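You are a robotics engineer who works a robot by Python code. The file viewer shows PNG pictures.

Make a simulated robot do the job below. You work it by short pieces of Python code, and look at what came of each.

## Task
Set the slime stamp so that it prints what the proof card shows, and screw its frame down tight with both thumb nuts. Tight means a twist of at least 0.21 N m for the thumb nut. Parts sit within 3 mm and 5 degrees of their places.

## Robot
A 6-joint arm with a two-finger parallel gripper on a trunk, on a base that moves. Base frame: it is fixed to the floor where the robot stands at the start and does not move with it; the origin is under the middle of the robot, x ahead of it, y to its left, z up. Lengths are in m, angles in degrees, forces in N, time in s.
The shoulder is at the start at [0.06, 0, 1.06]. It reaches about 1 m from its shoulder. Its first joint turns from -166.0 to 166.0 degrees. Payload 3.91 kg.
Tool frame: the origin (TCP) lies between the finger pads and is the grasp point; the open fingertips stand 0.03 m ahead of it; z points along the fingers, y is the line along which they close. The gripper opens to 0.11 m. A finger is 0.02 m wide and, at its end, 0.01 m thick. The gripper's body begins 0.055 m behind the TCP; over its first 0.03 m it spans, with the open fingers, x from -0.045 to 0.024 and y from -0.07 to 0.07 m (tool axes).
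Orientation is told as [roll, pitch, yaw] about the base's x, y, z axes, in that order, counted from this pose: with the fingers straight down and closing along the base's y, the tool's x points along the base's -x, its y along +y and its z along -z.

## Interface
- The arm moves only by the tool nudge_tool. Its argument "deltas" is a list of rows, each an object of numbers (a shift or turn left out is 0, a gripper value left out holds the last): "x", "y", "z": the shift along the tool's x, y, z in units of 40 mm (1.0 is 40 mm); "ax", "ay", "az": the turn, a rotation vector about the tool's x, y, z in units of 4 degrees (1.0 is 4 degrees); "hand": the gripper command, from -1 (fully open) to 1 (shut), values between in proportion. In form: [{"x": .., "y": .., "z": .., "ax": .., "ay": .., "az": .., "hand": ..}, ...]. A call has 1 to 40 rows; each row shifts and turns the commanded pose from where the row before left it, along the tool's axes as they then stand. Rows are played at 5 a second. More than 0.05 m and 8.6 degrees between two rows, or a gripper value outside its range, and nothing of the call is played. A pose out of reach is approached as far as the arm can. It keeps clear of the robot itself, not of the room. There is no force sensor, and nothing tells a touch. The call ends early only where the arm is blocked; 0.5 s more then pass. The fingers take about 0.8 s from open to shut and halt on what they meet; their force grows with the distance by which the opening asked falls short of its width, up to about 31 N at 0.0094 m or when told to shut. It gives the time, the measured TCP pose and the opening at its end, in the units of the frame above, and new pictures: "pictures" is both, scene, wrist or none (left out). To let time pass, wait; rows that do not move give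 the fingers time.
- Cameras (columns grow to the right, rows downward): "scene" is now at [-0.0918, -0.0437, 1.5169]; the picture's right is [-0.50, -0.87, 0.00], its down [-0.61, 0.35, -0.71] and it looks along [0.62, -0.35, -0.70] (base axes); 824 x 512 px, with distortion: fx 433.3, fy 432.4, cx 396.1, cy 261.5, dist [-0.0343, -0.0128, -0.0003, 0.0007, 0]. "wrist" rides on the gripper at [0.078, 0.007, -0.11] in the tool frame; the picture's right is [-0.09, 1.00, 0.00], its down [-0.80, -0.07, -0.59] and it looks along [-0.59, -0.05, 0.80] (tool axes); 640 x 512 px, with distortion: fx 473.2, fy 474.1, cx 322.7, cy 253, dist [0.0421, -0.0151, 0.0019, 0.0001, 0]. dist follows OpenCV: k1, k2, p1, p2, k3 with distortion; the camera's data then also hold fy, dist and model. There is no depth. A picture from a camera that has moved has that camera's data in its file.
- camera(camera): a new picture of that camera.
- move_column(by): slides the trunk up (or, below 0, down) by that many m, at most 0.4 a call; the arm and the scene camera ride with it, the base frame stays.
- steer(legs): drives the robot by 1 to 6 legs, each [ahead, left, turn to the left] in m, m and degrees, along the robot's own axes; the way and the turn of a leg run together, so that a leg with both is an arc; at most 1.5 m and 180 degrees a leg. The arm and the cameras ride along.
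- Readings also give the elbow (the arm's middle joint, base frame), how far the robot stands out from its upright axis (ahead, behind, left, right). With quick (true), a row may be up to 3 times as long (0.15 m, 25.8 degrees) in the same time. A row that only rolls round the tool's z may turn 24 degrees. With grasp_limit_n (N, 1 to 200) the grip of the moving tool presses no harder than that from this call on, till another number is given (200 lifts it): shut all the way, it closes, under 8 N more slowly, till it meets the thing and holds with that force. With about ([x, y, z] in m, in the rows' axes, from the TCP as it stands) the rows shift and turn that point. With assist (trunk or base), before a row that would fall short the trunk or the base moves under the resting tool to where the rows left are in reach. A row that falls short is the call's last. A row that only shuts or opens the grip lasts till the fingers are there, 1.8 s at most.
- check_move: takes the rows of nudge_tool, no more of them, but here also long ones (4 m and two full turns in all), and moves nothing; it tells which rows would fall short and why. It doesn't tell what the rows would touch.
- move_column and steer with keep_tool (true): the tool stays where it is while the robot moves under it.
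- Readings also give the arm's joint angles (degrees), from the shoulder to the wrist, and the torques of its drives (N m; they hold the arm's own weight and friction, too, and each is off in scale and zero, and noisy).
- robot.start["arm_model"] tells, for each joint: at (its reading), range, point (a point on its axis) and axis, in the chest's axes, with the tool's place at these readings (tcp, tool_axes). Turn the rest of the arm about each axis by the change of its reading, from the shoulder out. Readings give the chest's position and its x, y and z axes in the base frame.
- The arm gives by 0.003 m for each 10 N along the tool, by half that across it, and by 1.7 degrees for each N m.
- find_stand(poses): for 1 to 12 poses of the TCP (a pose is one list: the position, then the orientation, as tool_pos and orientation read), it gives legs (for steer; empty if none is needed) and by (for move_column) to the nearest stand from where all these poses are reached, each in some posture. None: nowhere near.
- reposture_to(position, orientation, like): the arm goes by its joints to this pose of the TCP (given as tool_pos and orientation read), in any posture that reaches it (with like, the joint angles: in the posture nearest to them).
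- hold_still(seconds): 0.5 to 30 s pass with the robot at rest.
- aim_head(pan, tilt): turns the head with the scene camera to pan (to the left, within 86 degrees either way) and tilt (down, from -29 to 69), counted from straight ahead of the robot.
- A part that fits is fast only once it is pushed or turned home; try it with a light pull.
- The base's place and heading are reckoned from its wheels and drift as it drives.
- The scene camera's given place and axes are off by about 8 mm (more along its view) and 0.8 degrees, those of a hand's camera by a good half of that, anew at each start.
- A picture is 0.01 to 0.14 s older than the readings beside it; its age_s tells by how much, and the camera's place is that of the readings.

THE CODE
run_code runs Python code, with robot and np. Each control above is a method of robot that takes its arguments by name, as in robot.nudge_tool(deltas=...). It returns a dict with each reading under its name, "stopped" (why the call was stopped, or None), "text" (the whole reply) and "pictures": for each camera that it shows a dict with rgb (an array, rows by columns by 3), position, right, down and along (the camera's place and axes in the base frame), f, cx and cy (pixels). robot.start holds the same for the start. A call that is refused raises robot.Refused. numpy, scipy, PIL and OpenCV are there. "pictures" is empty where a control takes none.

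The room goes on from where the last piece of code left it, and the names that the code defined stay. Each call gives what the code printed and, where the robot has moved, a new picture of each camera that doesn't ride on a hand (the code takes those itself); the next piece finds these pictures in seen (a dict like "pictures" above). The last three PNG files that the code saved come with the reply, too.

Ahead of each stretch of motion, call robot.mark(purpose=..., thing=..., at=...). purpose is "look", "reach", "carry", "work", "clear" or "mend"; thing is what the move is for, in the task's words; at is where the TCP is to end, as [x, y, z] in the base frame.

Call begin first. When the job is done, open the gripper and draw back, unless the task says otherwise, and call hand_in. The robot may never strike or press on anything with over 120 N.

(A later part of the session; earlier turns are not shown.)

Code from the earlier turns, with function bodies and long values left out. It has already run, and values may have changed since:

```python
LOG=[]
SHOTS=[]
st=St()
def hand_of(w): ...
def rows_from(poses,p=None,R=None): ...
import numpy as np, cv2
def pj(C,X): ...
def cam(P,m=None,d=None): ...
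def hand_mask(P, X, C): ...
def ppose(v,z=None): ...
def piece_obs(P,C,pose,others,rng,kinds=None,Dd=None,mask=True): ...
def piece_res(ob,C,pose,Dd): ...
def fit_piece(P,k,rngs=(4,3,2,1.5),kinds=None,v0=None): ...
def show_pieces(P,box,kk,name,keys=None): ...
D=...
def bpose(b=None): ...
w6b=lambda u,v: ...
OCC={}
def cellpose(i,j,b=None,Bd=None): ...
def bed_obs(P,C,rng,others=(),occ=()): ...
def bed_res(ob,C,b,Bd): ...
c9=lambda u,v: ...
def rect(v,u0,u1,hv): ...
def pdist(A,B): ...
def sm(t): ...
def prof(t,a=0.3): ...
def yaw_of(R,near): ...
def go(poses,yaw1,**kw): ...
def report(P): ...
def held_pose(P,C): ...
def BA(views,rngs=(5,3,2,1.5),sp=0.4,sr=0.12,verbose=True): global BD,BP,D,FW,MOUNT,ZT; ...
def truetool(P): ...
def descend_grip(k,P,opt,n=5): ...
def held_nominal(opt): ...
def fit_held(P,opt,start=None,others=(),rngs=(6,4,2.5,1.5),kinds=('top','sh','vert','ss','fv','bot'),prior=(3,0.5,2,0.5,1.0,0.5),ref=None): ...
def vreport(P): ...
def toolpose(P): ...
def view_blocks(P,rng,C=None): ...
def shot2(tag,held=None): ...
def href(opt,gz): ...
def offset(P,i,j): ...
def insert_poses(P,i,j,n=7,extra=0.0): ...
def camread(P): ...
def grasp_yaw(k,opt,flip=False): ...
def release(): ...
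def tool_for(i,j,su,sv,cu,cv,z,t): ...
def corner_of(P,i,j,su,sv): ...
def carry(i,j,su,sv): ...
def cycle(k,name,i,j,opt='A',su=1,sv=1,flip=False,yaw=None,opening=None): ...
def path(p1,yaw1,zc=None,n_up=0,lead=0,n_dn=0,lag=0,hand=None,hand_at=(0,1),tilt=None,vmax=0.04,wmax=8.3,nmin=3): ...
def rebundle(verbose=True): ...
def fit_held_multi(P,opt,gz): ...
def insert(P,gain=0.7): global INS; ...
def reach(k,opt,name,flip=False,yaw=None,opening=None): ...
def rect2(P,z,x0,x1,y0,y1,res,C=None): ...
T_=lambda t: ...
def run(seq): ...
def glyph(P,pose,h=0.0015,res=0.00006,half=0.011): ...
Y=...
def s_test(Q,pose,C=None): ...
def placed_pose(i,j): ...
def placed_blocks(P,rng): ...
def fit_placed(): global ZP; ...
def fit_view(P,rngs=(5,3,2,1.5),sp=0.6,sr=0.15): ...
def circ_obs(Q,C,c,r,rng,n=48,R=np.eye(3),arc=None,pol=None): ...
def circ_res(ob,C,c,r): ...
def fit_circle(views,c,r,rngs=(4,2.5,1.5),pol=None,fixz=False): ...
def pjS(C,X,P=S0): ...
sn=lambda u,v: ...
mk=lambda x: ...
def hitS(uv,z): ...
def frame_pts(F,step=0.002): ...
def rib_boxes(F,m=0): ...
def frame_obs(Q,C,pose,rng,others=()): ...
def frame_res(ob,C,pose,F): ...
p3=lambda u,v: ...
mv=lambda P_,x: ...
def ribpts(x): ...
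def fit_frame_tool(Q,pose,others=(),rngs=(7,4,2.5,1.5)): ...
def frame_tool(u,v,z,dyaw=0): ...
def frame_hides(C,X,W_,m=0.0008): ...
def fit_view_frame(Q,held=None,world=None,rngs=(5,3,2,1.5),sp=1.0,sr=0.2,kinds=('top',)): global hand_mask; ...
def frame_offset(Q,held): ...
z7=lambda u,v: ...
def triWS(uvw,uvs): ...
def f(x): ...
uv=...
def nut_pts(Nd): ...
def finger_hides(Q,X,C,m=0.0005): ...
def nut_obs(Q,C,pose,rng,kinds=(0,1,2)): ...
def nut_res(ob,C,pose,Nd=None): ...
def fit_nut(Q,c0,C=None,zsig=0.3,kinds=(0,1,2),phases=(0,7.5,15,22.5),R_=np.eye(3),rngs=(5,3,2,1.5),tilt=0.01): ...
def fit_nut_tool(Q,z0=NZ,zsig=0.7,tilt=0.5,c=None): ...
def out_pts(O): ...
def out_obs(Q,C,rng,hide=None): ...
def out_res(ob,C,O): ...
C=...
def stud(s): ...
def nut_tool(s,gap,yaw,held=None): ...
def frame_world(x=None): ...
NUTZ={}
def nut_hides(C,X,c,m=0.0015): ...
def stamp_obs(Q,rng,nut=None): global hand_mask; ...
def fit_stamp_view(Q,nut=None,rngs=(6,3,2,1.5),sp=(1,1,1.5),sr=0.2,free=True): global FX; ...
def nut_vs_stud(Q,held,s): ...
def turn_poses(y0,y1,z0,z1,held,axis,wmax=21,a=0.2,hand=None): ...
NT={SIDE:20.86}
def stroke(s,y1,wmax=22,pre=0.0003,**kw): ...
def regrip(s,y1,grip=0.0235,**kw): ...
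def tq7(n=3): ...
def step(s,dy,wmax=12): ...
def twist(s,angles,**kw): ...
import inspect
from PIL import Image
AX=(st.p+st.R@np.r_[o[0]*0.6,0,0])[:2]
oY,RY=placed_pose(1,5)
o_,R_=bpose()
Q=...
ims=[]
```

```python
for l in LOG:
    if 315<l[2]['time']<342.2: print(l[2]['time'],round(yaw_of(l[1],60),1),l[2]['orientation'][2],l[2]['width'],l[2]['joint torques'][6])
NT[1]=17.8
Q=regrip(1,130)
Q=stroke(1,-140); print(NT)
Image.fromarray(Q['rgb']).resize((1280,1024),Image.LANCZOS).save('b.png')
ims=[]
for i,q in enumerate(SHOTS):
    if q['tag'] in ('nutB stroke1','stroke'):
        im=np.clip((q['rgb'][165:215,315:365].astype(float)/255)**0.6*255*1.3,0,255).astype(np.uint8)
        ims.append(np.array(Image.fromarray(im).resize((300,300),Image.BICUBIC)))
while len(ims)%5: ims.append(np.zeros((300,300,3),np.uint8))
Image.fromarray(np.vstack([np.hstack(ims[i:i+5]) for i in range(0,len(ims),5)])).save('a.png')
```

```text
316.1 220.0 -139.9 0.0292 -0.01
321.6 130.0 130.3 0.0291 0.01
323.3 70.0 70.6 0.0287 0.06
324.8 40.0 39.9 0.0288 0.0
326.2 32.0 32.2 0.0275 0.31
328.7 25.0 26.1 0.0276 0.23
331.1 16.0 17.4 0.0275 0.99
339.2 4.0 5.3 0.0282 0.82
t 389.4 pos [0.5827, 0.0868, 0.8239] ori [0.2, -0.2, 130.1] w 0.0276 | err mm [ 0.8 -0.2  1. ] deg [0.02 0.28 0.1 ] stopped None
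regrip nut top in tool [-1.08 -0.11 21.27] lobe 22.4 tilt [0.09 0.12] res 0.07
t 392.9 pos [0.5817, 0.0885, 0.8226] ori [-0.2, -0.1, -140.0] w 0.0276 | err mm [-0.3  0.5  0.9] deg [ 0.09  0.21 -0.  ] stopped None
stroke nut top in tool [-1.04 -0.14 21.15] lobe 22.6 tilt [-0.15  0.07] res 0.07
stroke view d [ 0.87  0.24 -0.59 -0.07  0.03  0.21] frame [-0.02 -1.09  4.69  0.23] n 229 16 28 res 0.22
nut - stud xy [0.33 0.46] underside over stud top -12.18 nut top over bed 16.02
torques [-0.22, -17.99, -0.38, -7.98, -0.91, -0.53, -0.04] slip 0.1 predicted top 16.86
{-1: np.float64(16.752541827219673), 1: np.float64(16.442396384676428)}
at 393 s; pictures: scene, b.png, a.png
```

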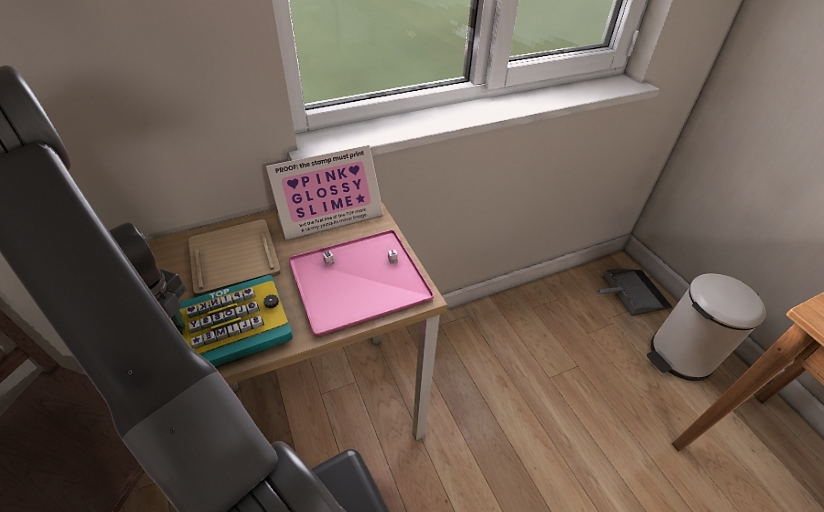

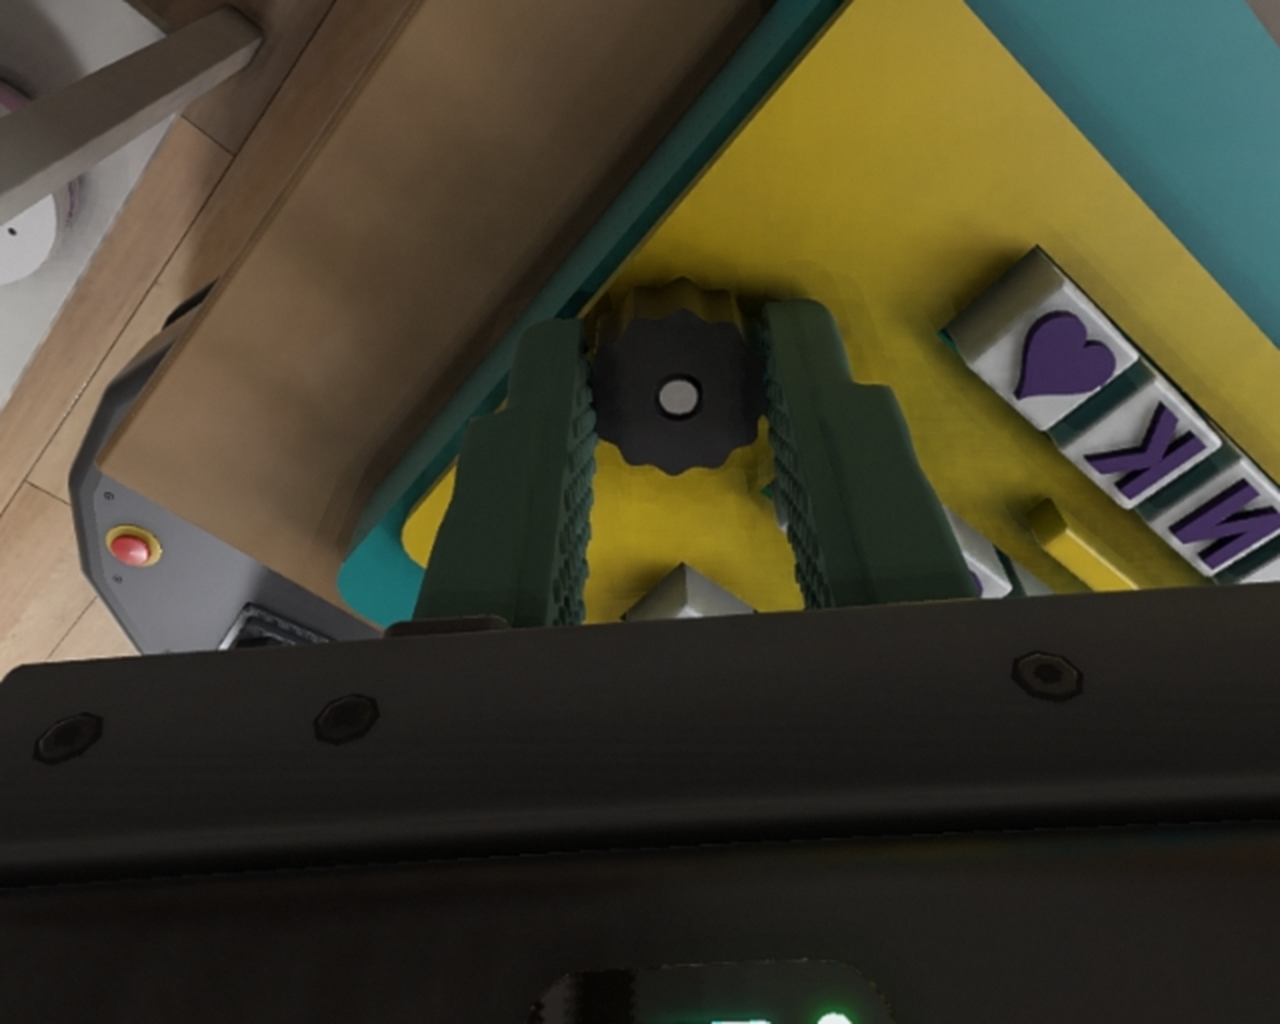

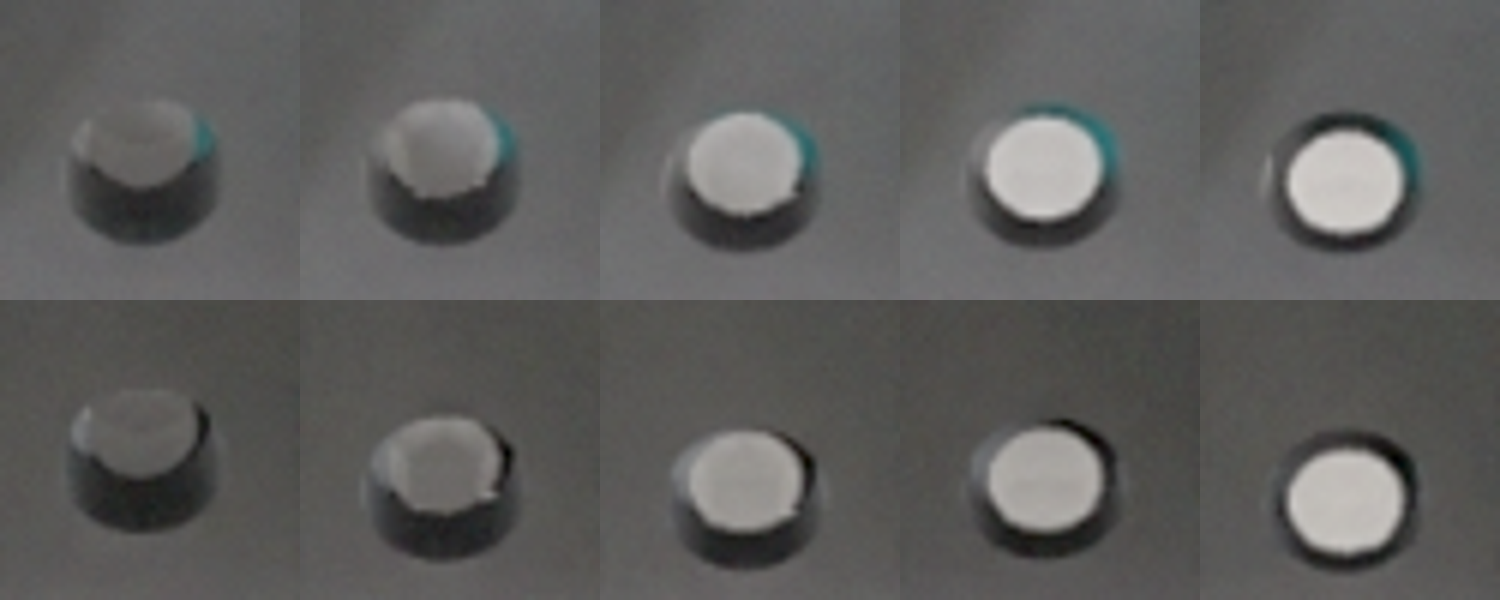

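```python
AX=AX+np.array([-0.00049,0.00058]); NT[1]=16.8
def rest_torque(n=6,dt=0.5):
    T=[];Y=[]
    for i in range(n):
        r=robot.hold_still(seconds=dt); T.append(r['joint torques'][6]); Y.append(r['joint angles'][6])
    print('wrist torque',T,'mean',round(np.mean(T),2),'j7',Y,'w',r['width'],'yaw',r['orientation'][2]); st.last=r; return np.mean(T)
Q=regrip(1,-50,grip=0)
print(st.last['joint torques'],st.last['joint angles'])
Q,t7,slip=step(1,60,wmax=14)
print(st.last['joint angles'])
Image.fromarray(Q['rgb']).resize((1280,1024),Image.LANCZOS).save('b.png')
```

```text
t 396.2 pos [0.5808, 0.0876, 0.8219] ori [-0.4, 0.0, -49.9] w 0.0272 | err mm [-0.6  0.1 -0. ] deg [-0.26  0.31  0.1 ] stopped None
regrip nut top in tool [ 0.13 -0.14 20.83] lobe 22.3 tilt [-0.19 -0.09] res 0.09
[-0.38, -18.7, -0.18, -7.17, -0.86, -0.02, 0.06] [-16.7, 56.8, 0.0, 83.6, -0.3, 39.9, 66.8]
t 397.8 pos [0.5807, 0.0876, 0.8217] ori [-0.3, -0.3, -109.6] w 0.0272 | err mm [-0.7  0.1 -0. ] deg [-0.18  0.38  0.4 ] stopped None
step nut top in tool [ 1.000e-02 -1.500e-01  2.097e+01] lobe 22.5 tilt [-0.15  0.15] res 0.09
step view d [ 0.75  0.12 -0.5  -0.08  0.39  0.62] frame [-0.02 -1.09  4.69  0.23] n 54 16 79 res 0.12
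nut - stud xy [0.15 0.45] underside over stud top -11.88 nut top over bed 16.32
>> yaw -110 torques [-1.04, -19.52, -0.37, -9.25, -0.49, -0.45, 0.21] slip 0.1 yaw lag 0.62
[-16.6, 56.8, 0.0, 83.5, -0.1, 40.0, 126.4]
at 398 s; pictures: scene, b.png
```

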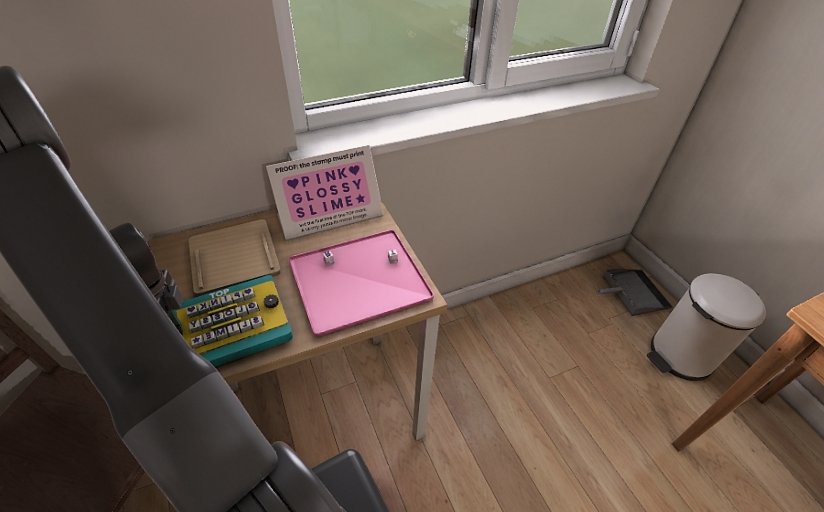

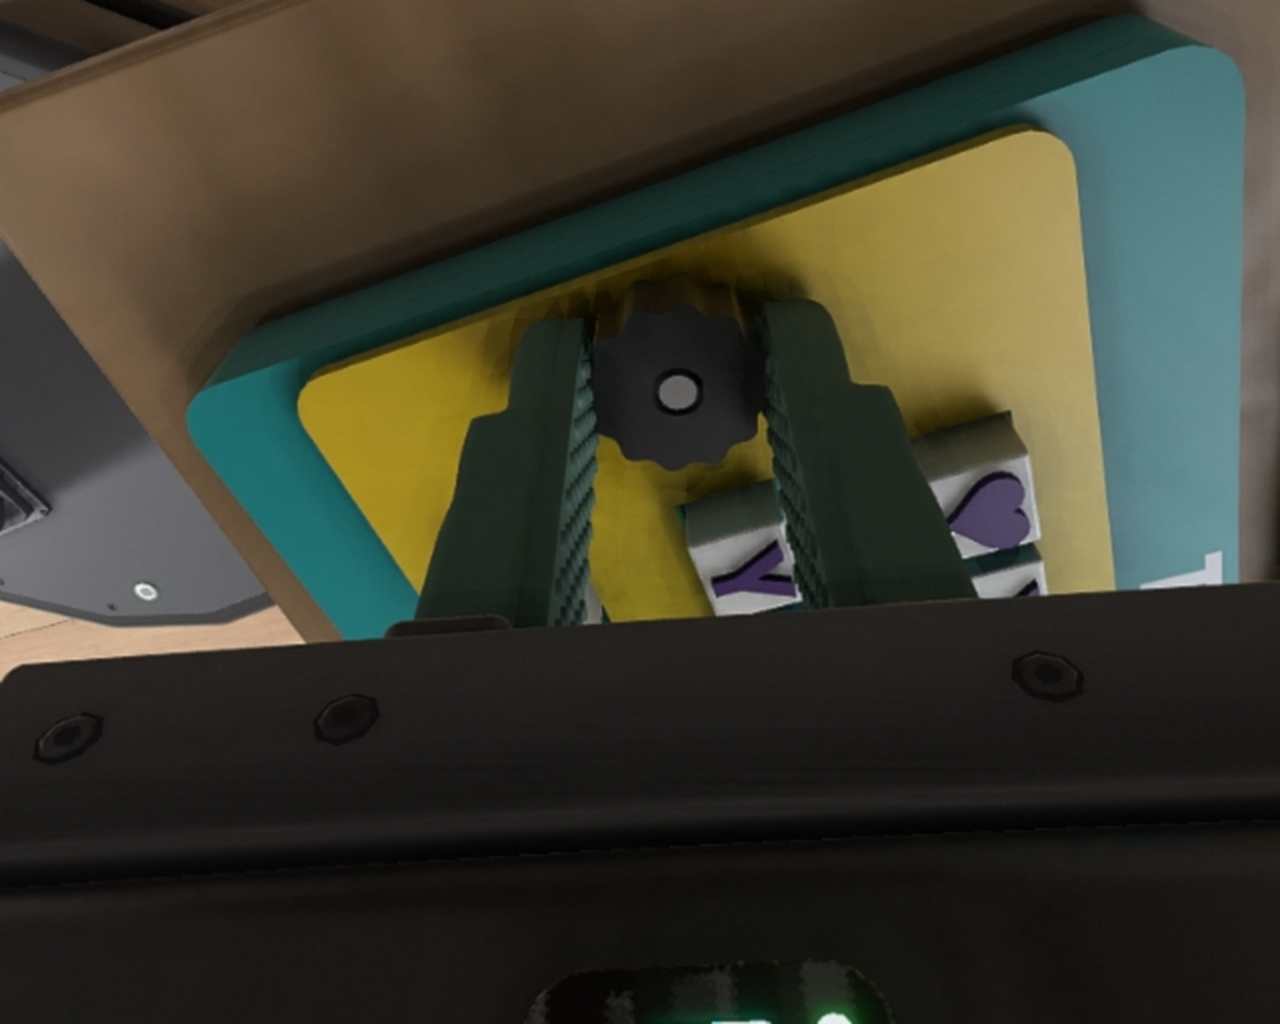

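```python
Q,t7,slip=step(1,20,wmax=6)
print(st.last['joint angles'],st.last['orientation'])
m=rest_torque(6)
Q=shot2('A tight rest'); o,ph,ob=fit_nut_tool(Q,c=st.nh)
Image.fromarray(Q['rgb']).resize((1280,1024),Image.LANCZOS).save('b.png')
```

```text
t 399.1 pos [0.5809, 0.0879, 0.8216] ori [-0.1, -0.4, -128.8] w 0.0273 | err mm [-0.4  0.4 -0.1] deg [-0.25  0.33  1.2 ] stopped None
step nut top in tool [-0.41 -0.1  21.01] lobe 24.4 tilt [-0.16  0.19] res 0.08
step view d [ 0.97  0.26 -0.56 -0.03  0.21  1.37] frame [-0.02 -1.09  4.69  0.23] n 146 26 49 res 0.22
nut - stud xy [0.21 0.3 ] underside over stud top -12.05 nut top over bed 16.15
>> yaw -130 torques [0.28, -19.18, -0.12, -5.84, 0.7, 0.27, 0.83] slip 1.9 yaw lag 1.37
[-16.7, 56.8, 0.0, 83.7, -0.2, 39.8, 145.6] [-0.1, -0.4, -128.8]
wrist torque [0.62, -0.13, -0.38, 0.03, 0.7, 0.41] mean 0.21 j7 [146.2, 146.4, 146.5, 146.5, 146.4, 146.5] w 0.0273 yaw -129.6
A tight rest nut top in tool [-0.29 -0.11 21.03] lobe 24.9 tilt [-0.09  0.2 ] res 0.07
at 402 s; pictures: scene, b.png
```

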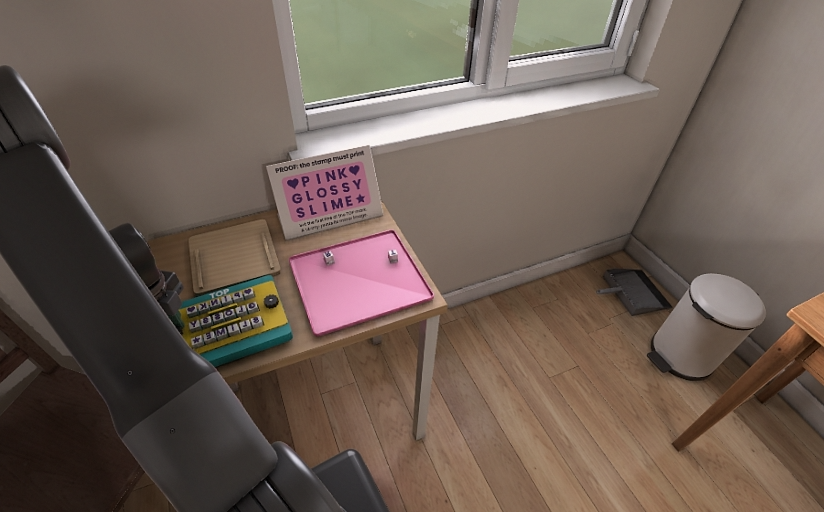

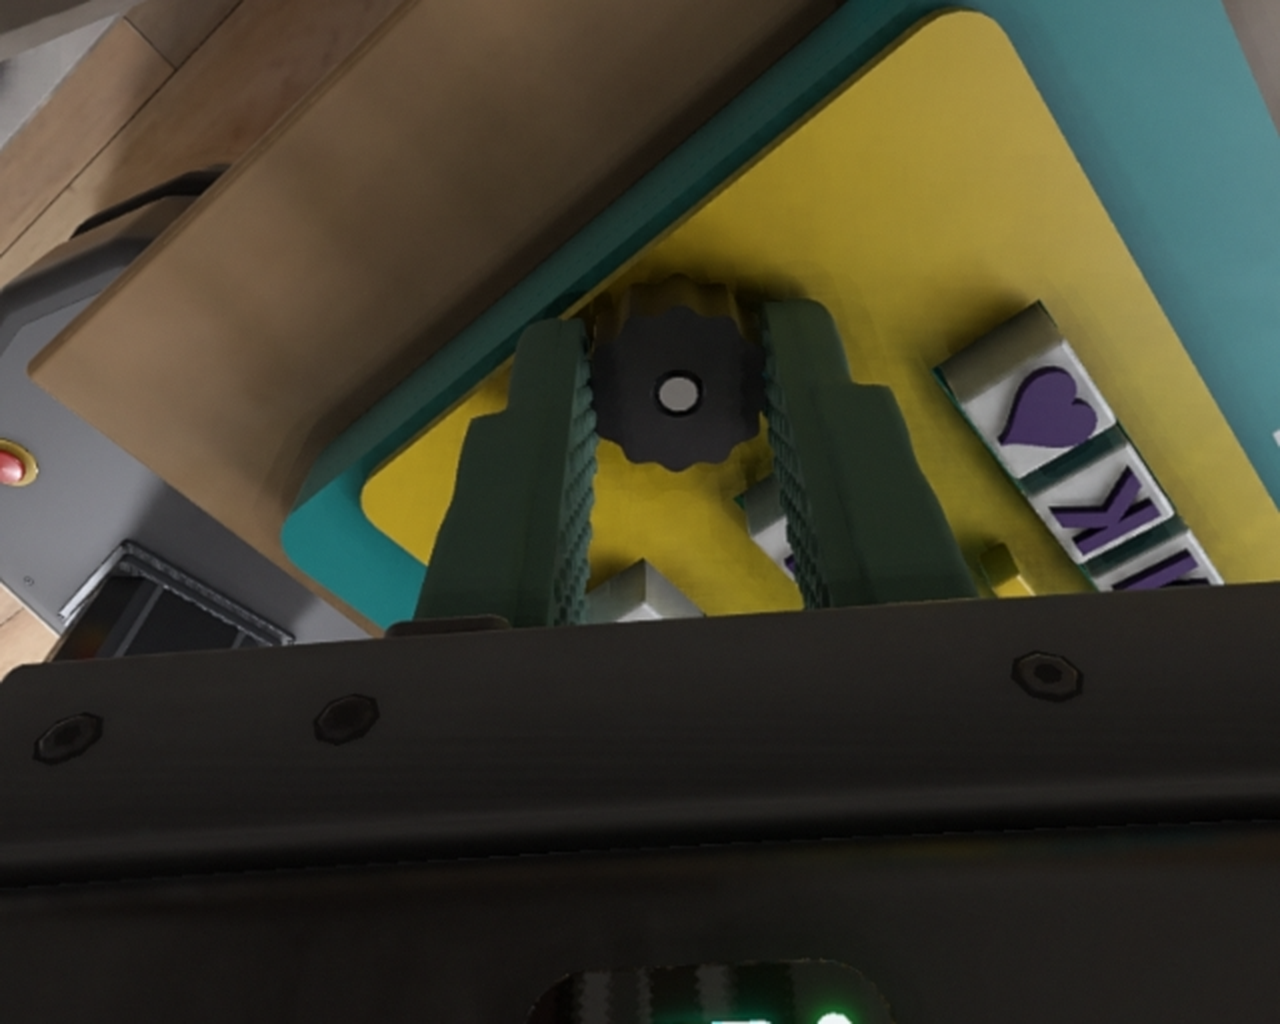

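```python
import io,contextlib
for i,q in enumerate(SHOTS):
    if 87<=i<=98 or i>=112:
        with contextlib.redirect_stdout(io.StringIO()):
            o,ph,ob=fit_nut_tool(q,c=np.array([0,0,0.0215]))
        yc=yaw_of(q['cR'],0); ym=yaw_of(q['mR'],0)
        print(i,q['tag'],'cmd',round(yc,1),'meas',round(ym,1),'cam lag',q['d'][5].round(2),'ph',round(ph,1),'w',q['width'],'nut angle',round((ym+ph)%30,1), (o*1e3).round(1))
```

```text
87 stroke cmd -140.0 meas -139.9 cam lag 0.49 ph 5.1 w 0.0292 nut angle 15.2 [-0.4 -0.1 22. ]
88 regrip cmd 130.0 meas 130.3 cam lag 0.0 ph 4.1 w 0.0291 nut angle 14.4 [ 0.  -0.1 21.8]
89 step cmd 70.0 meas 70.6 cam lag 1.0 ph 4.1 w 0.0287 nut angle 14.7 [ 0.1 -0.1 21.8]
90 step cmd 40.0 meas 39.9 cam lag -0.06 ph 30.0 w 0.0288 nut angle 9.9 [ 0.8 -0.1 22.1]
91 step cmd 32.0 meas 32.2 cam lag 0.28 ph 7.5 w 0.0275 nut angle 9.7 [ 1.  -0.1 22.2]
92 tighten cmd 25.0 meas 26.1 cam lag 1.15 ph 8.4 w 0.0276 nut angle 4.5 [ 1.  -0.1 22.1]
93 tighten cmd 16.0 meas 17.4 cam lag 1.51 ph 9.1 w 0.0275 nut angle 26.5 [ 1.1 -0.1 22.1]
94 tight rest cmd 16.0 meas 16.7 cam lag 0.73 ph 9.5 w 0.0276 nut angle 26.2 [ 1.1 -0.1 22. ]
95 tight rest2 cmd 16.0 meas 16.6 cam lag 0.67 ph 9.3 w 0.0276 nut angle 25.9 [ 1.  -0.1 22.1]
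96 tighten cmd 4.0 meas 5.3 cam lag 1.5 ph 15.3 w 0.0282 nut angle 20.6 [ 1.6 -0.1 22.1]
97 tight rest3 cmd 4.0 meas 4.5 cam lag 0.53 ph 16.0 w 0.0283 nut angle 20.5 [ 1.3 -0.1 22.2]
98 before release cmd 4.0 meas 4.5 cam lag 0.0 ph 16.0 w 0.0283 nut angle 20.5 [ 1.3 -0.1 22.3]
112 stroke cmd -140.0 meas -140.0 cam lag 0.21 ph 22.6 w 0.0276 nut angle 2.6 [-1.1 -0.1 21.2]
113 regrip cmd -50.0 meas -49.9 cam lag 0.0 ph 22.3 w 0.0272 nut angle 2.4 [ 0.1 -0.1 20.8]
114 step cmd -110.0 meas -109.6 cam lag 0.62 ph 22.5 w 0.0272 nut angle 2.9 [-0.1 -0.1 21.2]
115 step cmd -130.0 meas -128.8 cam lag 1.37 ph 24.4 w 0.0273 nut angle 15.6 [-0.5 -0.1 21.2]
116 A tight rest cmd -130.0 meas -129.6 cam lag 0.0 ph 24.9 w 0.0273 nut angle 15.3 [-0.4 -0.1 21.2]
at 402 s; pictures: none, as the robot has not moved
```

```python
st.ph=24.9
Q,segs=twist(1,[2,5,8,10])
print(st.last['joint angles'],st.last['orientation'])
m=rest_torque(10)
Q=shot2('A tight rest2'); o,ph,ob=fit_nut_tool(Q,c=st.nh); print('nut angle',(yaw_of(Q['mR'],0)+ph)%30)
Image.fromarray(Q['rgb']).resize((1280,1024),Image.LANCZOS).save('b.png')
```

```text
t 403.2 pos [0.5797, 0.0877, 0.8227] ori [0.2, -0.1, -138.7] w 0.0283 | err mm [-1.6  0.2  1. ] deg [-0.22 -0.05  1.3 ] stopped None
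tighten nut top in tool [ 0.14 -0.16 21.12] lobe 1.1 tilt [-0.05 -0.02] res 0.08
tighten view d [ 0.98  0.03 -1.79 -0.59  0.13  0.65] frame [-0.02 -1.09  4.69  0.23] n 227 11 19 res 0.23
nut - stud xy [0.59 0.35] underside over stud top -13.39 nut top over bed 14.81
>> turned 10 slip 6.2 lag 0.65 torques [-0.52, -18.79, -0.4, -5.53, 0.16, 0.36, 0.7] nut angle 11.7
[-16.7, 56.6, 0.0, 84.1, -0.3, 39.2, 155.7] [0.2, -0.1, -138.7]
wrist torque [0.6, -0.12, 0.7, 0.68, 0.67, 0.38, 0.08, 0.3, -0.18, 0.31] mean 0.34 j7 [156.1, 156.3, 156.3, 156.4, 156.4, 156.4, 156.4, 156.3, 156.4, 156.3] w 0.0283 yaw -139.3
A tight rest2 nut top in tool [ 0.49 -0.12 21.2 ] lobe 2.1 tilt [-0.06  0.08] res 0.09
nut angle 12.844565342809204
at 408 s; pictures: scene, b.png
```

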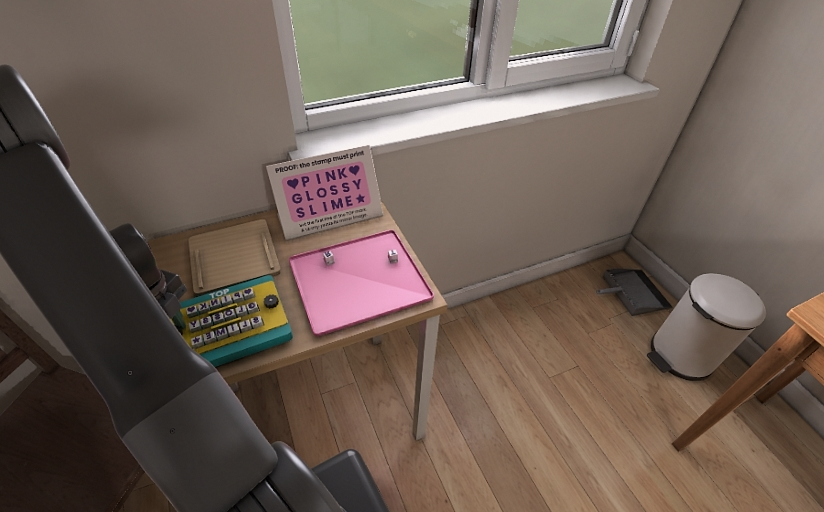

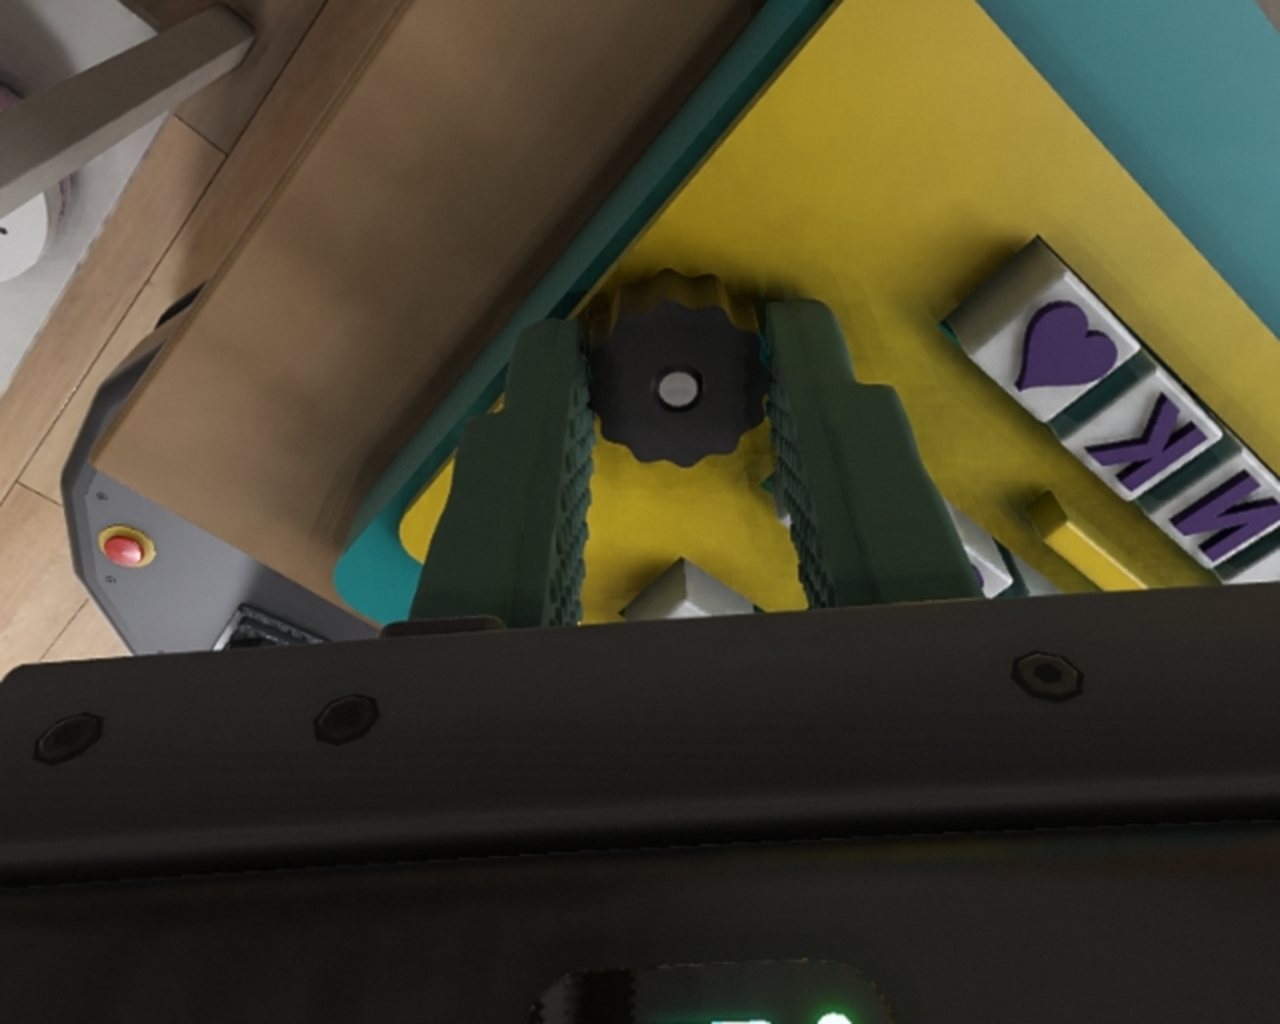

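```python
p0=st.p.copy(); pe=np.array([0.575,0.10,0.99])
poses=[(p0,st.R,hand_of(0.036))]
N=9
for i in range(1,N+1):
    s=float(prof(i/N,0.35)); p=p0.copy(); p[2]=p0[2]+(pe[2]-p0[2])*s; p[:2]=p0[:2]+(pe[:2]-p0[:2])*sm((i-3)/(N-3))
    poses.append((p,st.R,-1.0 if p[2]>0.85 else None))
for p,R,h in poses: print(p.round(4),h)
chk=robot.check_move(deltas=rows_from(poses)); print(chk['text']); assert 'every row is in reach' in chk['text']
robot.mark(purpose='clear',thing='thumb nut',at=pe.tolist())
r=go(poses,st.yaw)
Q=shot2('final'); Image.fromarray(Q['rgb']).resize((1280,1024),Image.LANCZOS).save('b.png')
S=robot.camera(camera='scene')['pictures']['scene']; Image.fromarray(S['rgb'][130:400,130:470]).resize((1360,1080),Image.LANCZOS).save('s.png')
```

```text
[0.5813 0.0875 0.8217] 0.34545454545454546
[0.5813 0.0875 0.8239] None
[0.5813 0.0875 0.8373] None
[0.5813 0.0875 0.8627] -1.0
[0.5809 0.0884 0.8914] -1.0
[0.5797 0.0907 0.9202] -1.0
[0.5782 0.0938 0.949 ] -1.0
[0.5766 0.0969 0.9744] -1.0
[0.5754 0.0992 0.9877] -1.0
[0.575 0.1   0.99 ] -1.0
every row is in reach
t 410.8 pos [0.5747, 0.1011, 0.9919] ori [0.2, -0.1, -139.9] w 0.1098 | err mm [-0.3  1.1  1.9] deg [-0.22 -0.05  0.1 ] stopped None
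at 411 s; pictures: scene, b.png, s.png
```

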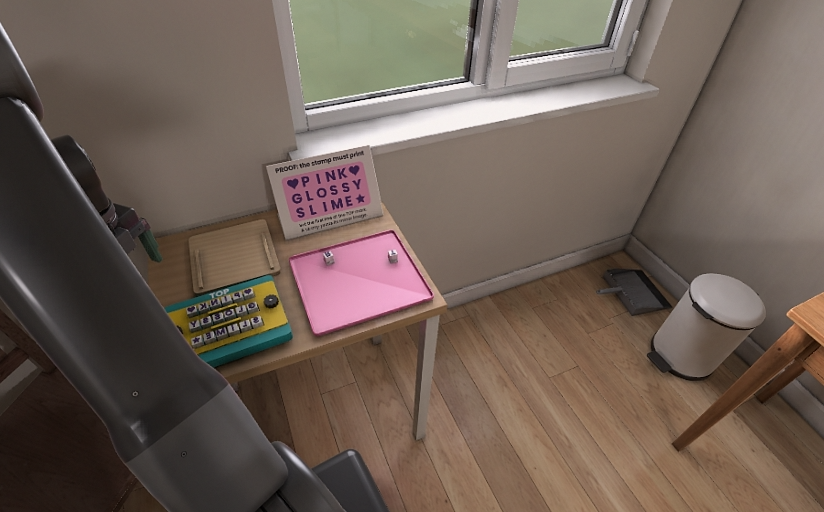

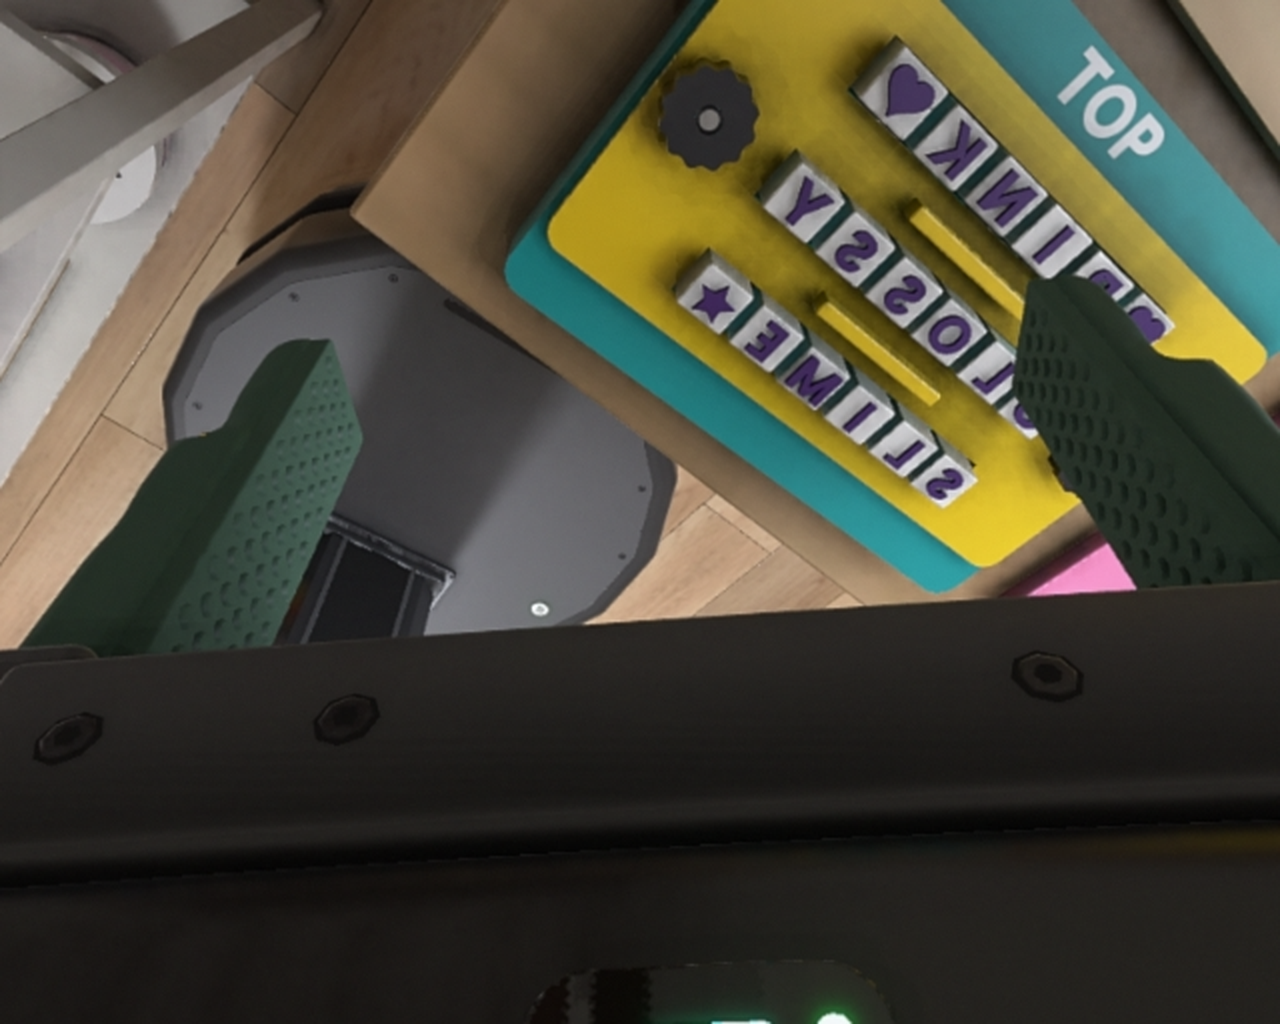

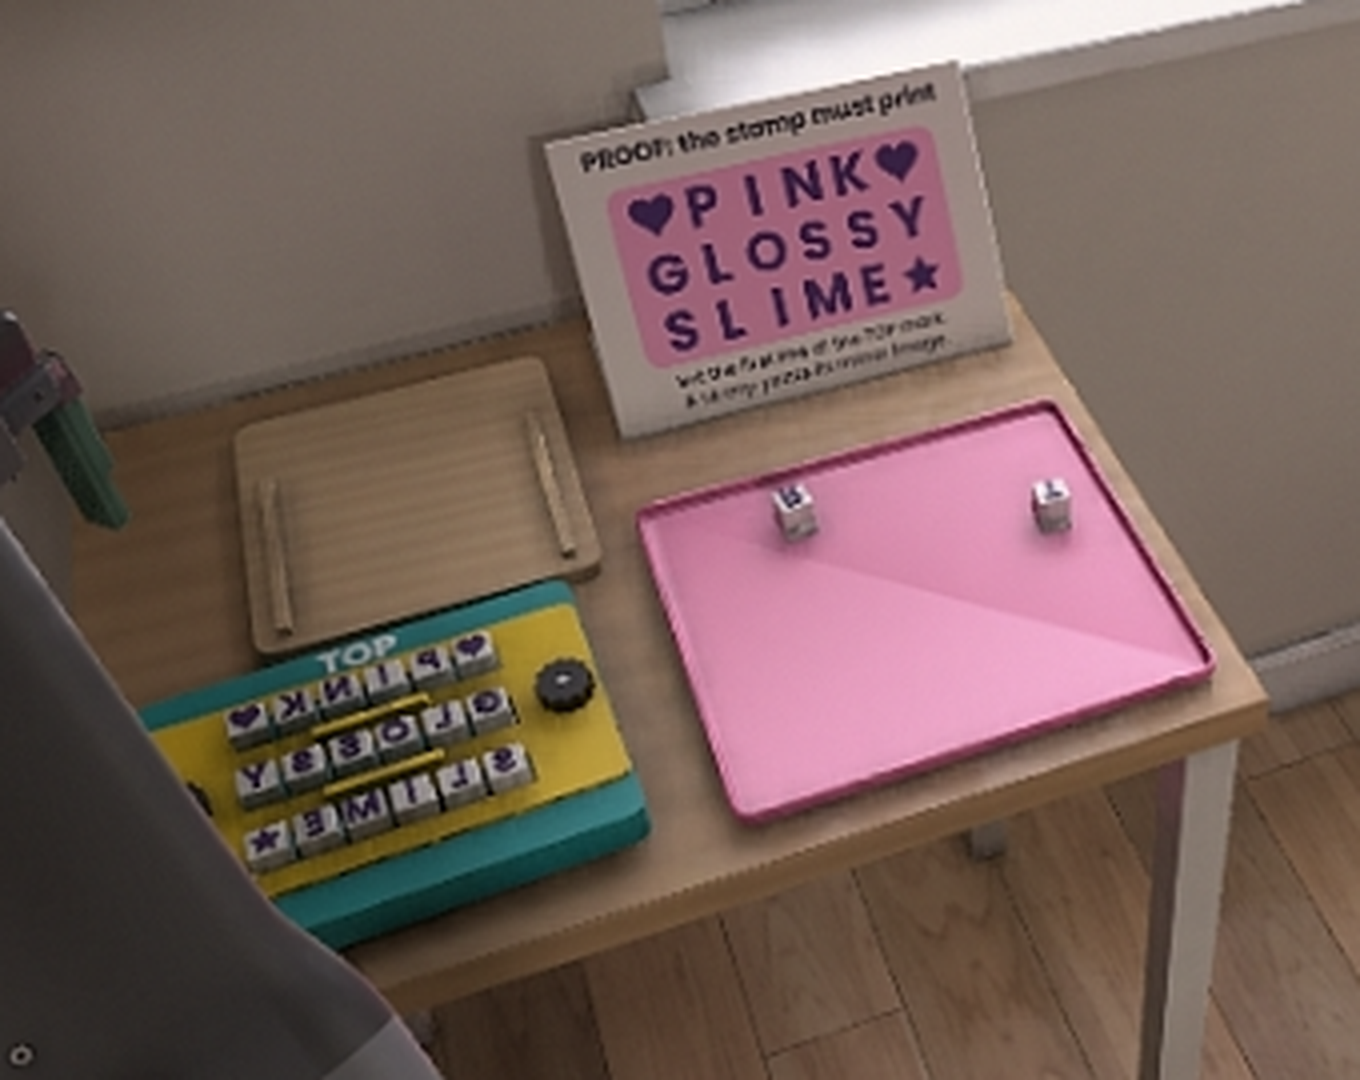

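```python
import cv2
Q=T_('final'); NUTZ[1]=16.6
try:
    segs=fit_stamp_view(Q,None,free=True,sp=(1.5,1.5,2),sr=0.3)
except Exception as e: print('fit',e)
c,ph,e,ob,tl=fit_nut(Q,stud(1)+[0,0,0.0004],zsig=1.0); print('nut A',(c-stud(1))*1e3,'angle',ph,'res',e)
Qb=T_('nutB released'); o,phb,ob=fit_nut_tool(Qb,c=np.array([0.001,0,0.022])); print('nut B angle after release',(yaw_of(Qb['mR'],0)+phb)%30,'(was 20.5)')
o_,R_=bpose(); k=5000
u,v=np.meshgrid(np.arange(-0.125,0.125,1/k),np.arange(0.085,-0.085,-1/k))
X=o_+np.stack([v.ravel(),u.ravel(),np.full(u.size,0.0185)],1)@R_.T
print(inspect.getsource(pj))
C=cam(Q); Y=(X-C[0])@C[1]
uv,_=cv2.projectPoints(Y.astype(np.float64),np.zeros(3),np.zeros(3),np.array([[473.2,0,322.7],[0,474.1,253],[0,0,1.]]),np.array([0.0421,-0.0151,0.0019,0.0001,0]))
uv=uv.reshape(u.shape+(2,)).astype(np.float32)
Image.fromarray(cv2.remap(Q['rgb'],uv[...,0],uv[...,1],cv2.INTER_CUBIC)).save('a.png')
```

```text
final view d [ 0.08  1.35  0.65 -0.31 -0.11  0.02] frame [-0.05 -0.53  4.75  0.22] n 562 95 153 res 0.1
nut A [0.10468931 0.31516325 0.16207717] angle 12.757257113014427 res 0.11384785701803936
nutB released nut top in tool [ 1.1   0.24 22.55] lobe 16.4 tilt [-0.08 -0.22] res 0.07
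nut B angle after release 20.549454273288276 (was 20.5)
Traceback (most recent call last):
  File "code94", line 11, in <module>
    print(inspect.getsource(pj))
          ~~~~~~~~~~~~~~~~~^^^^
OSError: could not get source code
at 411 s; pictures: none, as the robot has not moved
```

```python
C=cam(Q); Y=(X-C[0])@C[1]
uv,_=cv2.projectPoints(Y.astype(np.float64),np.zeros(3),np.zeros(3),np.array([[473.2,0,322.7],[0,474.1,253],[0,0,1.]]),np.array([0.0421,-0.0151,0.0019,0.0001,0]))
uv=uv.reshape(u.shape+(2,)).astype(np.float32)
Image.fromarray(cv2.remap(Q['rgb'],uv[...,0],uv[...,1],cv2.INTER_CUBIC)).save('a.png')
S0=robot.start['pictures']['scene']['rgb']; Image.fromarray(np.vstack([S0,S['rgb']])).save('s.png')
```

```text
at 411 s; pictures: a.png, s.png
```

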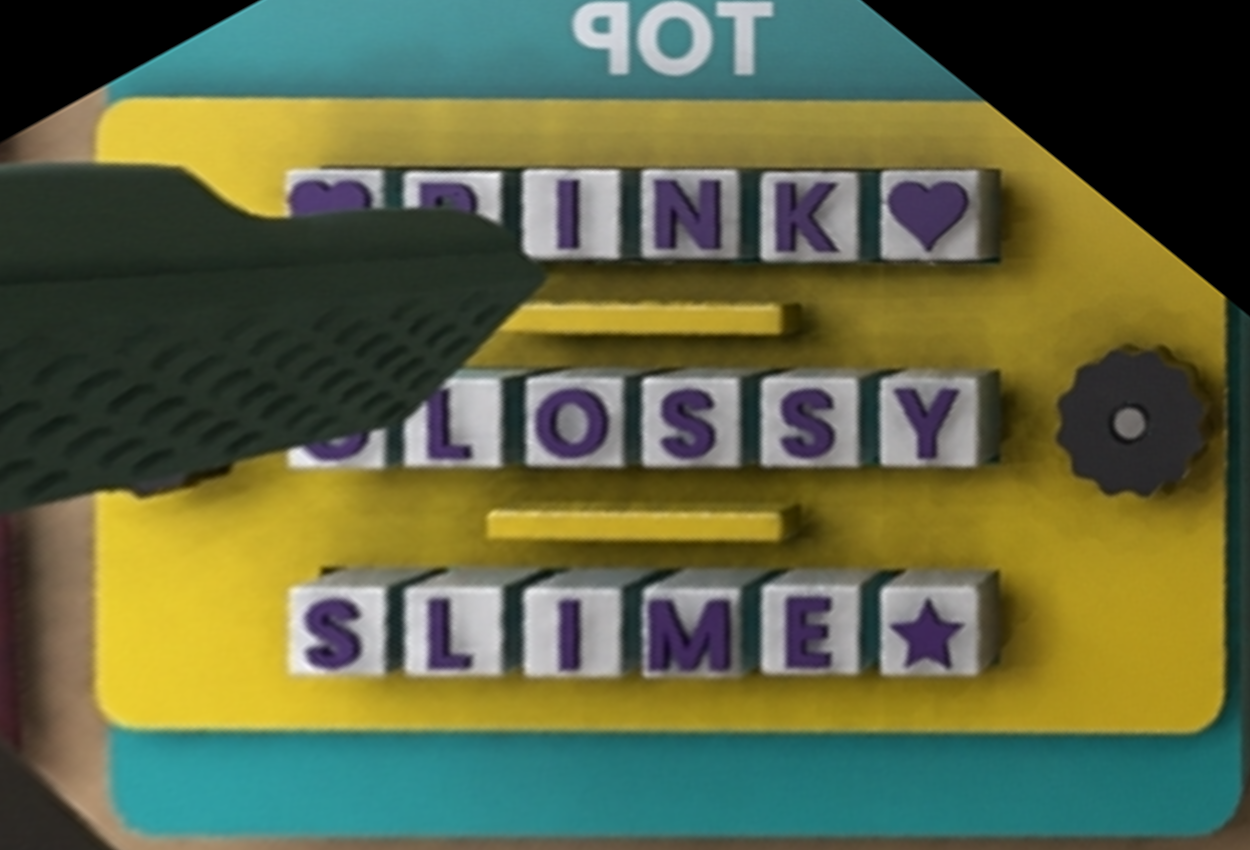

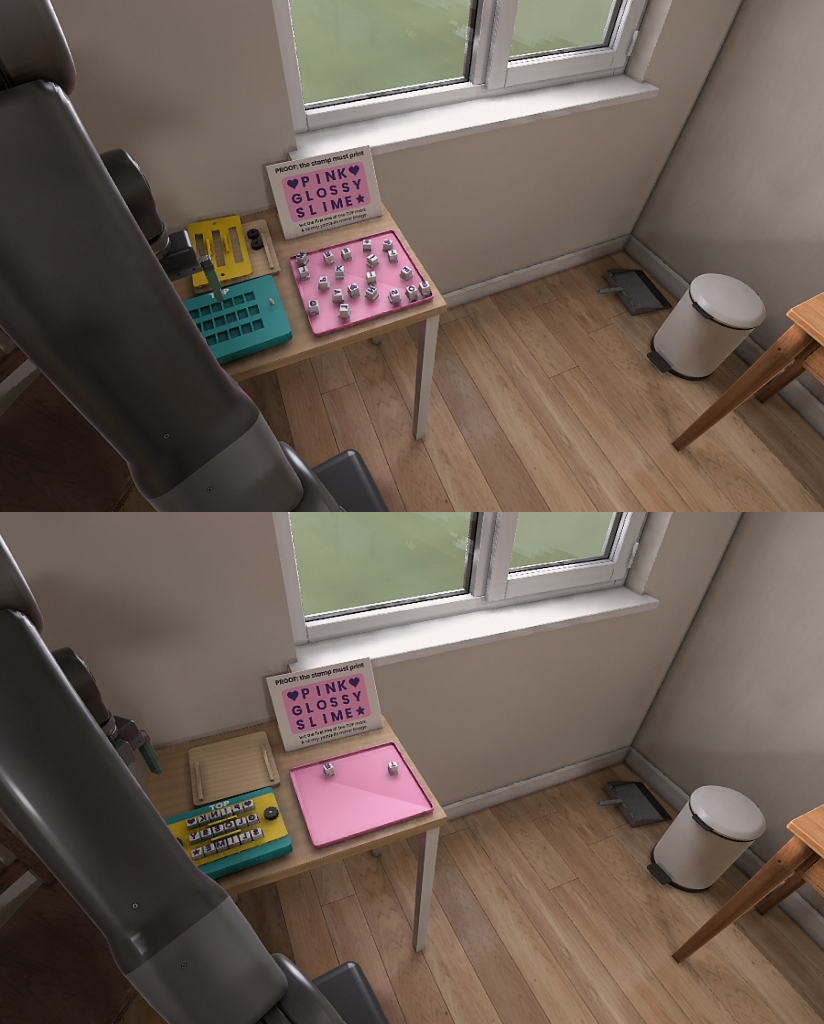

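Request:
hand_in()

```text
Handed in.
```

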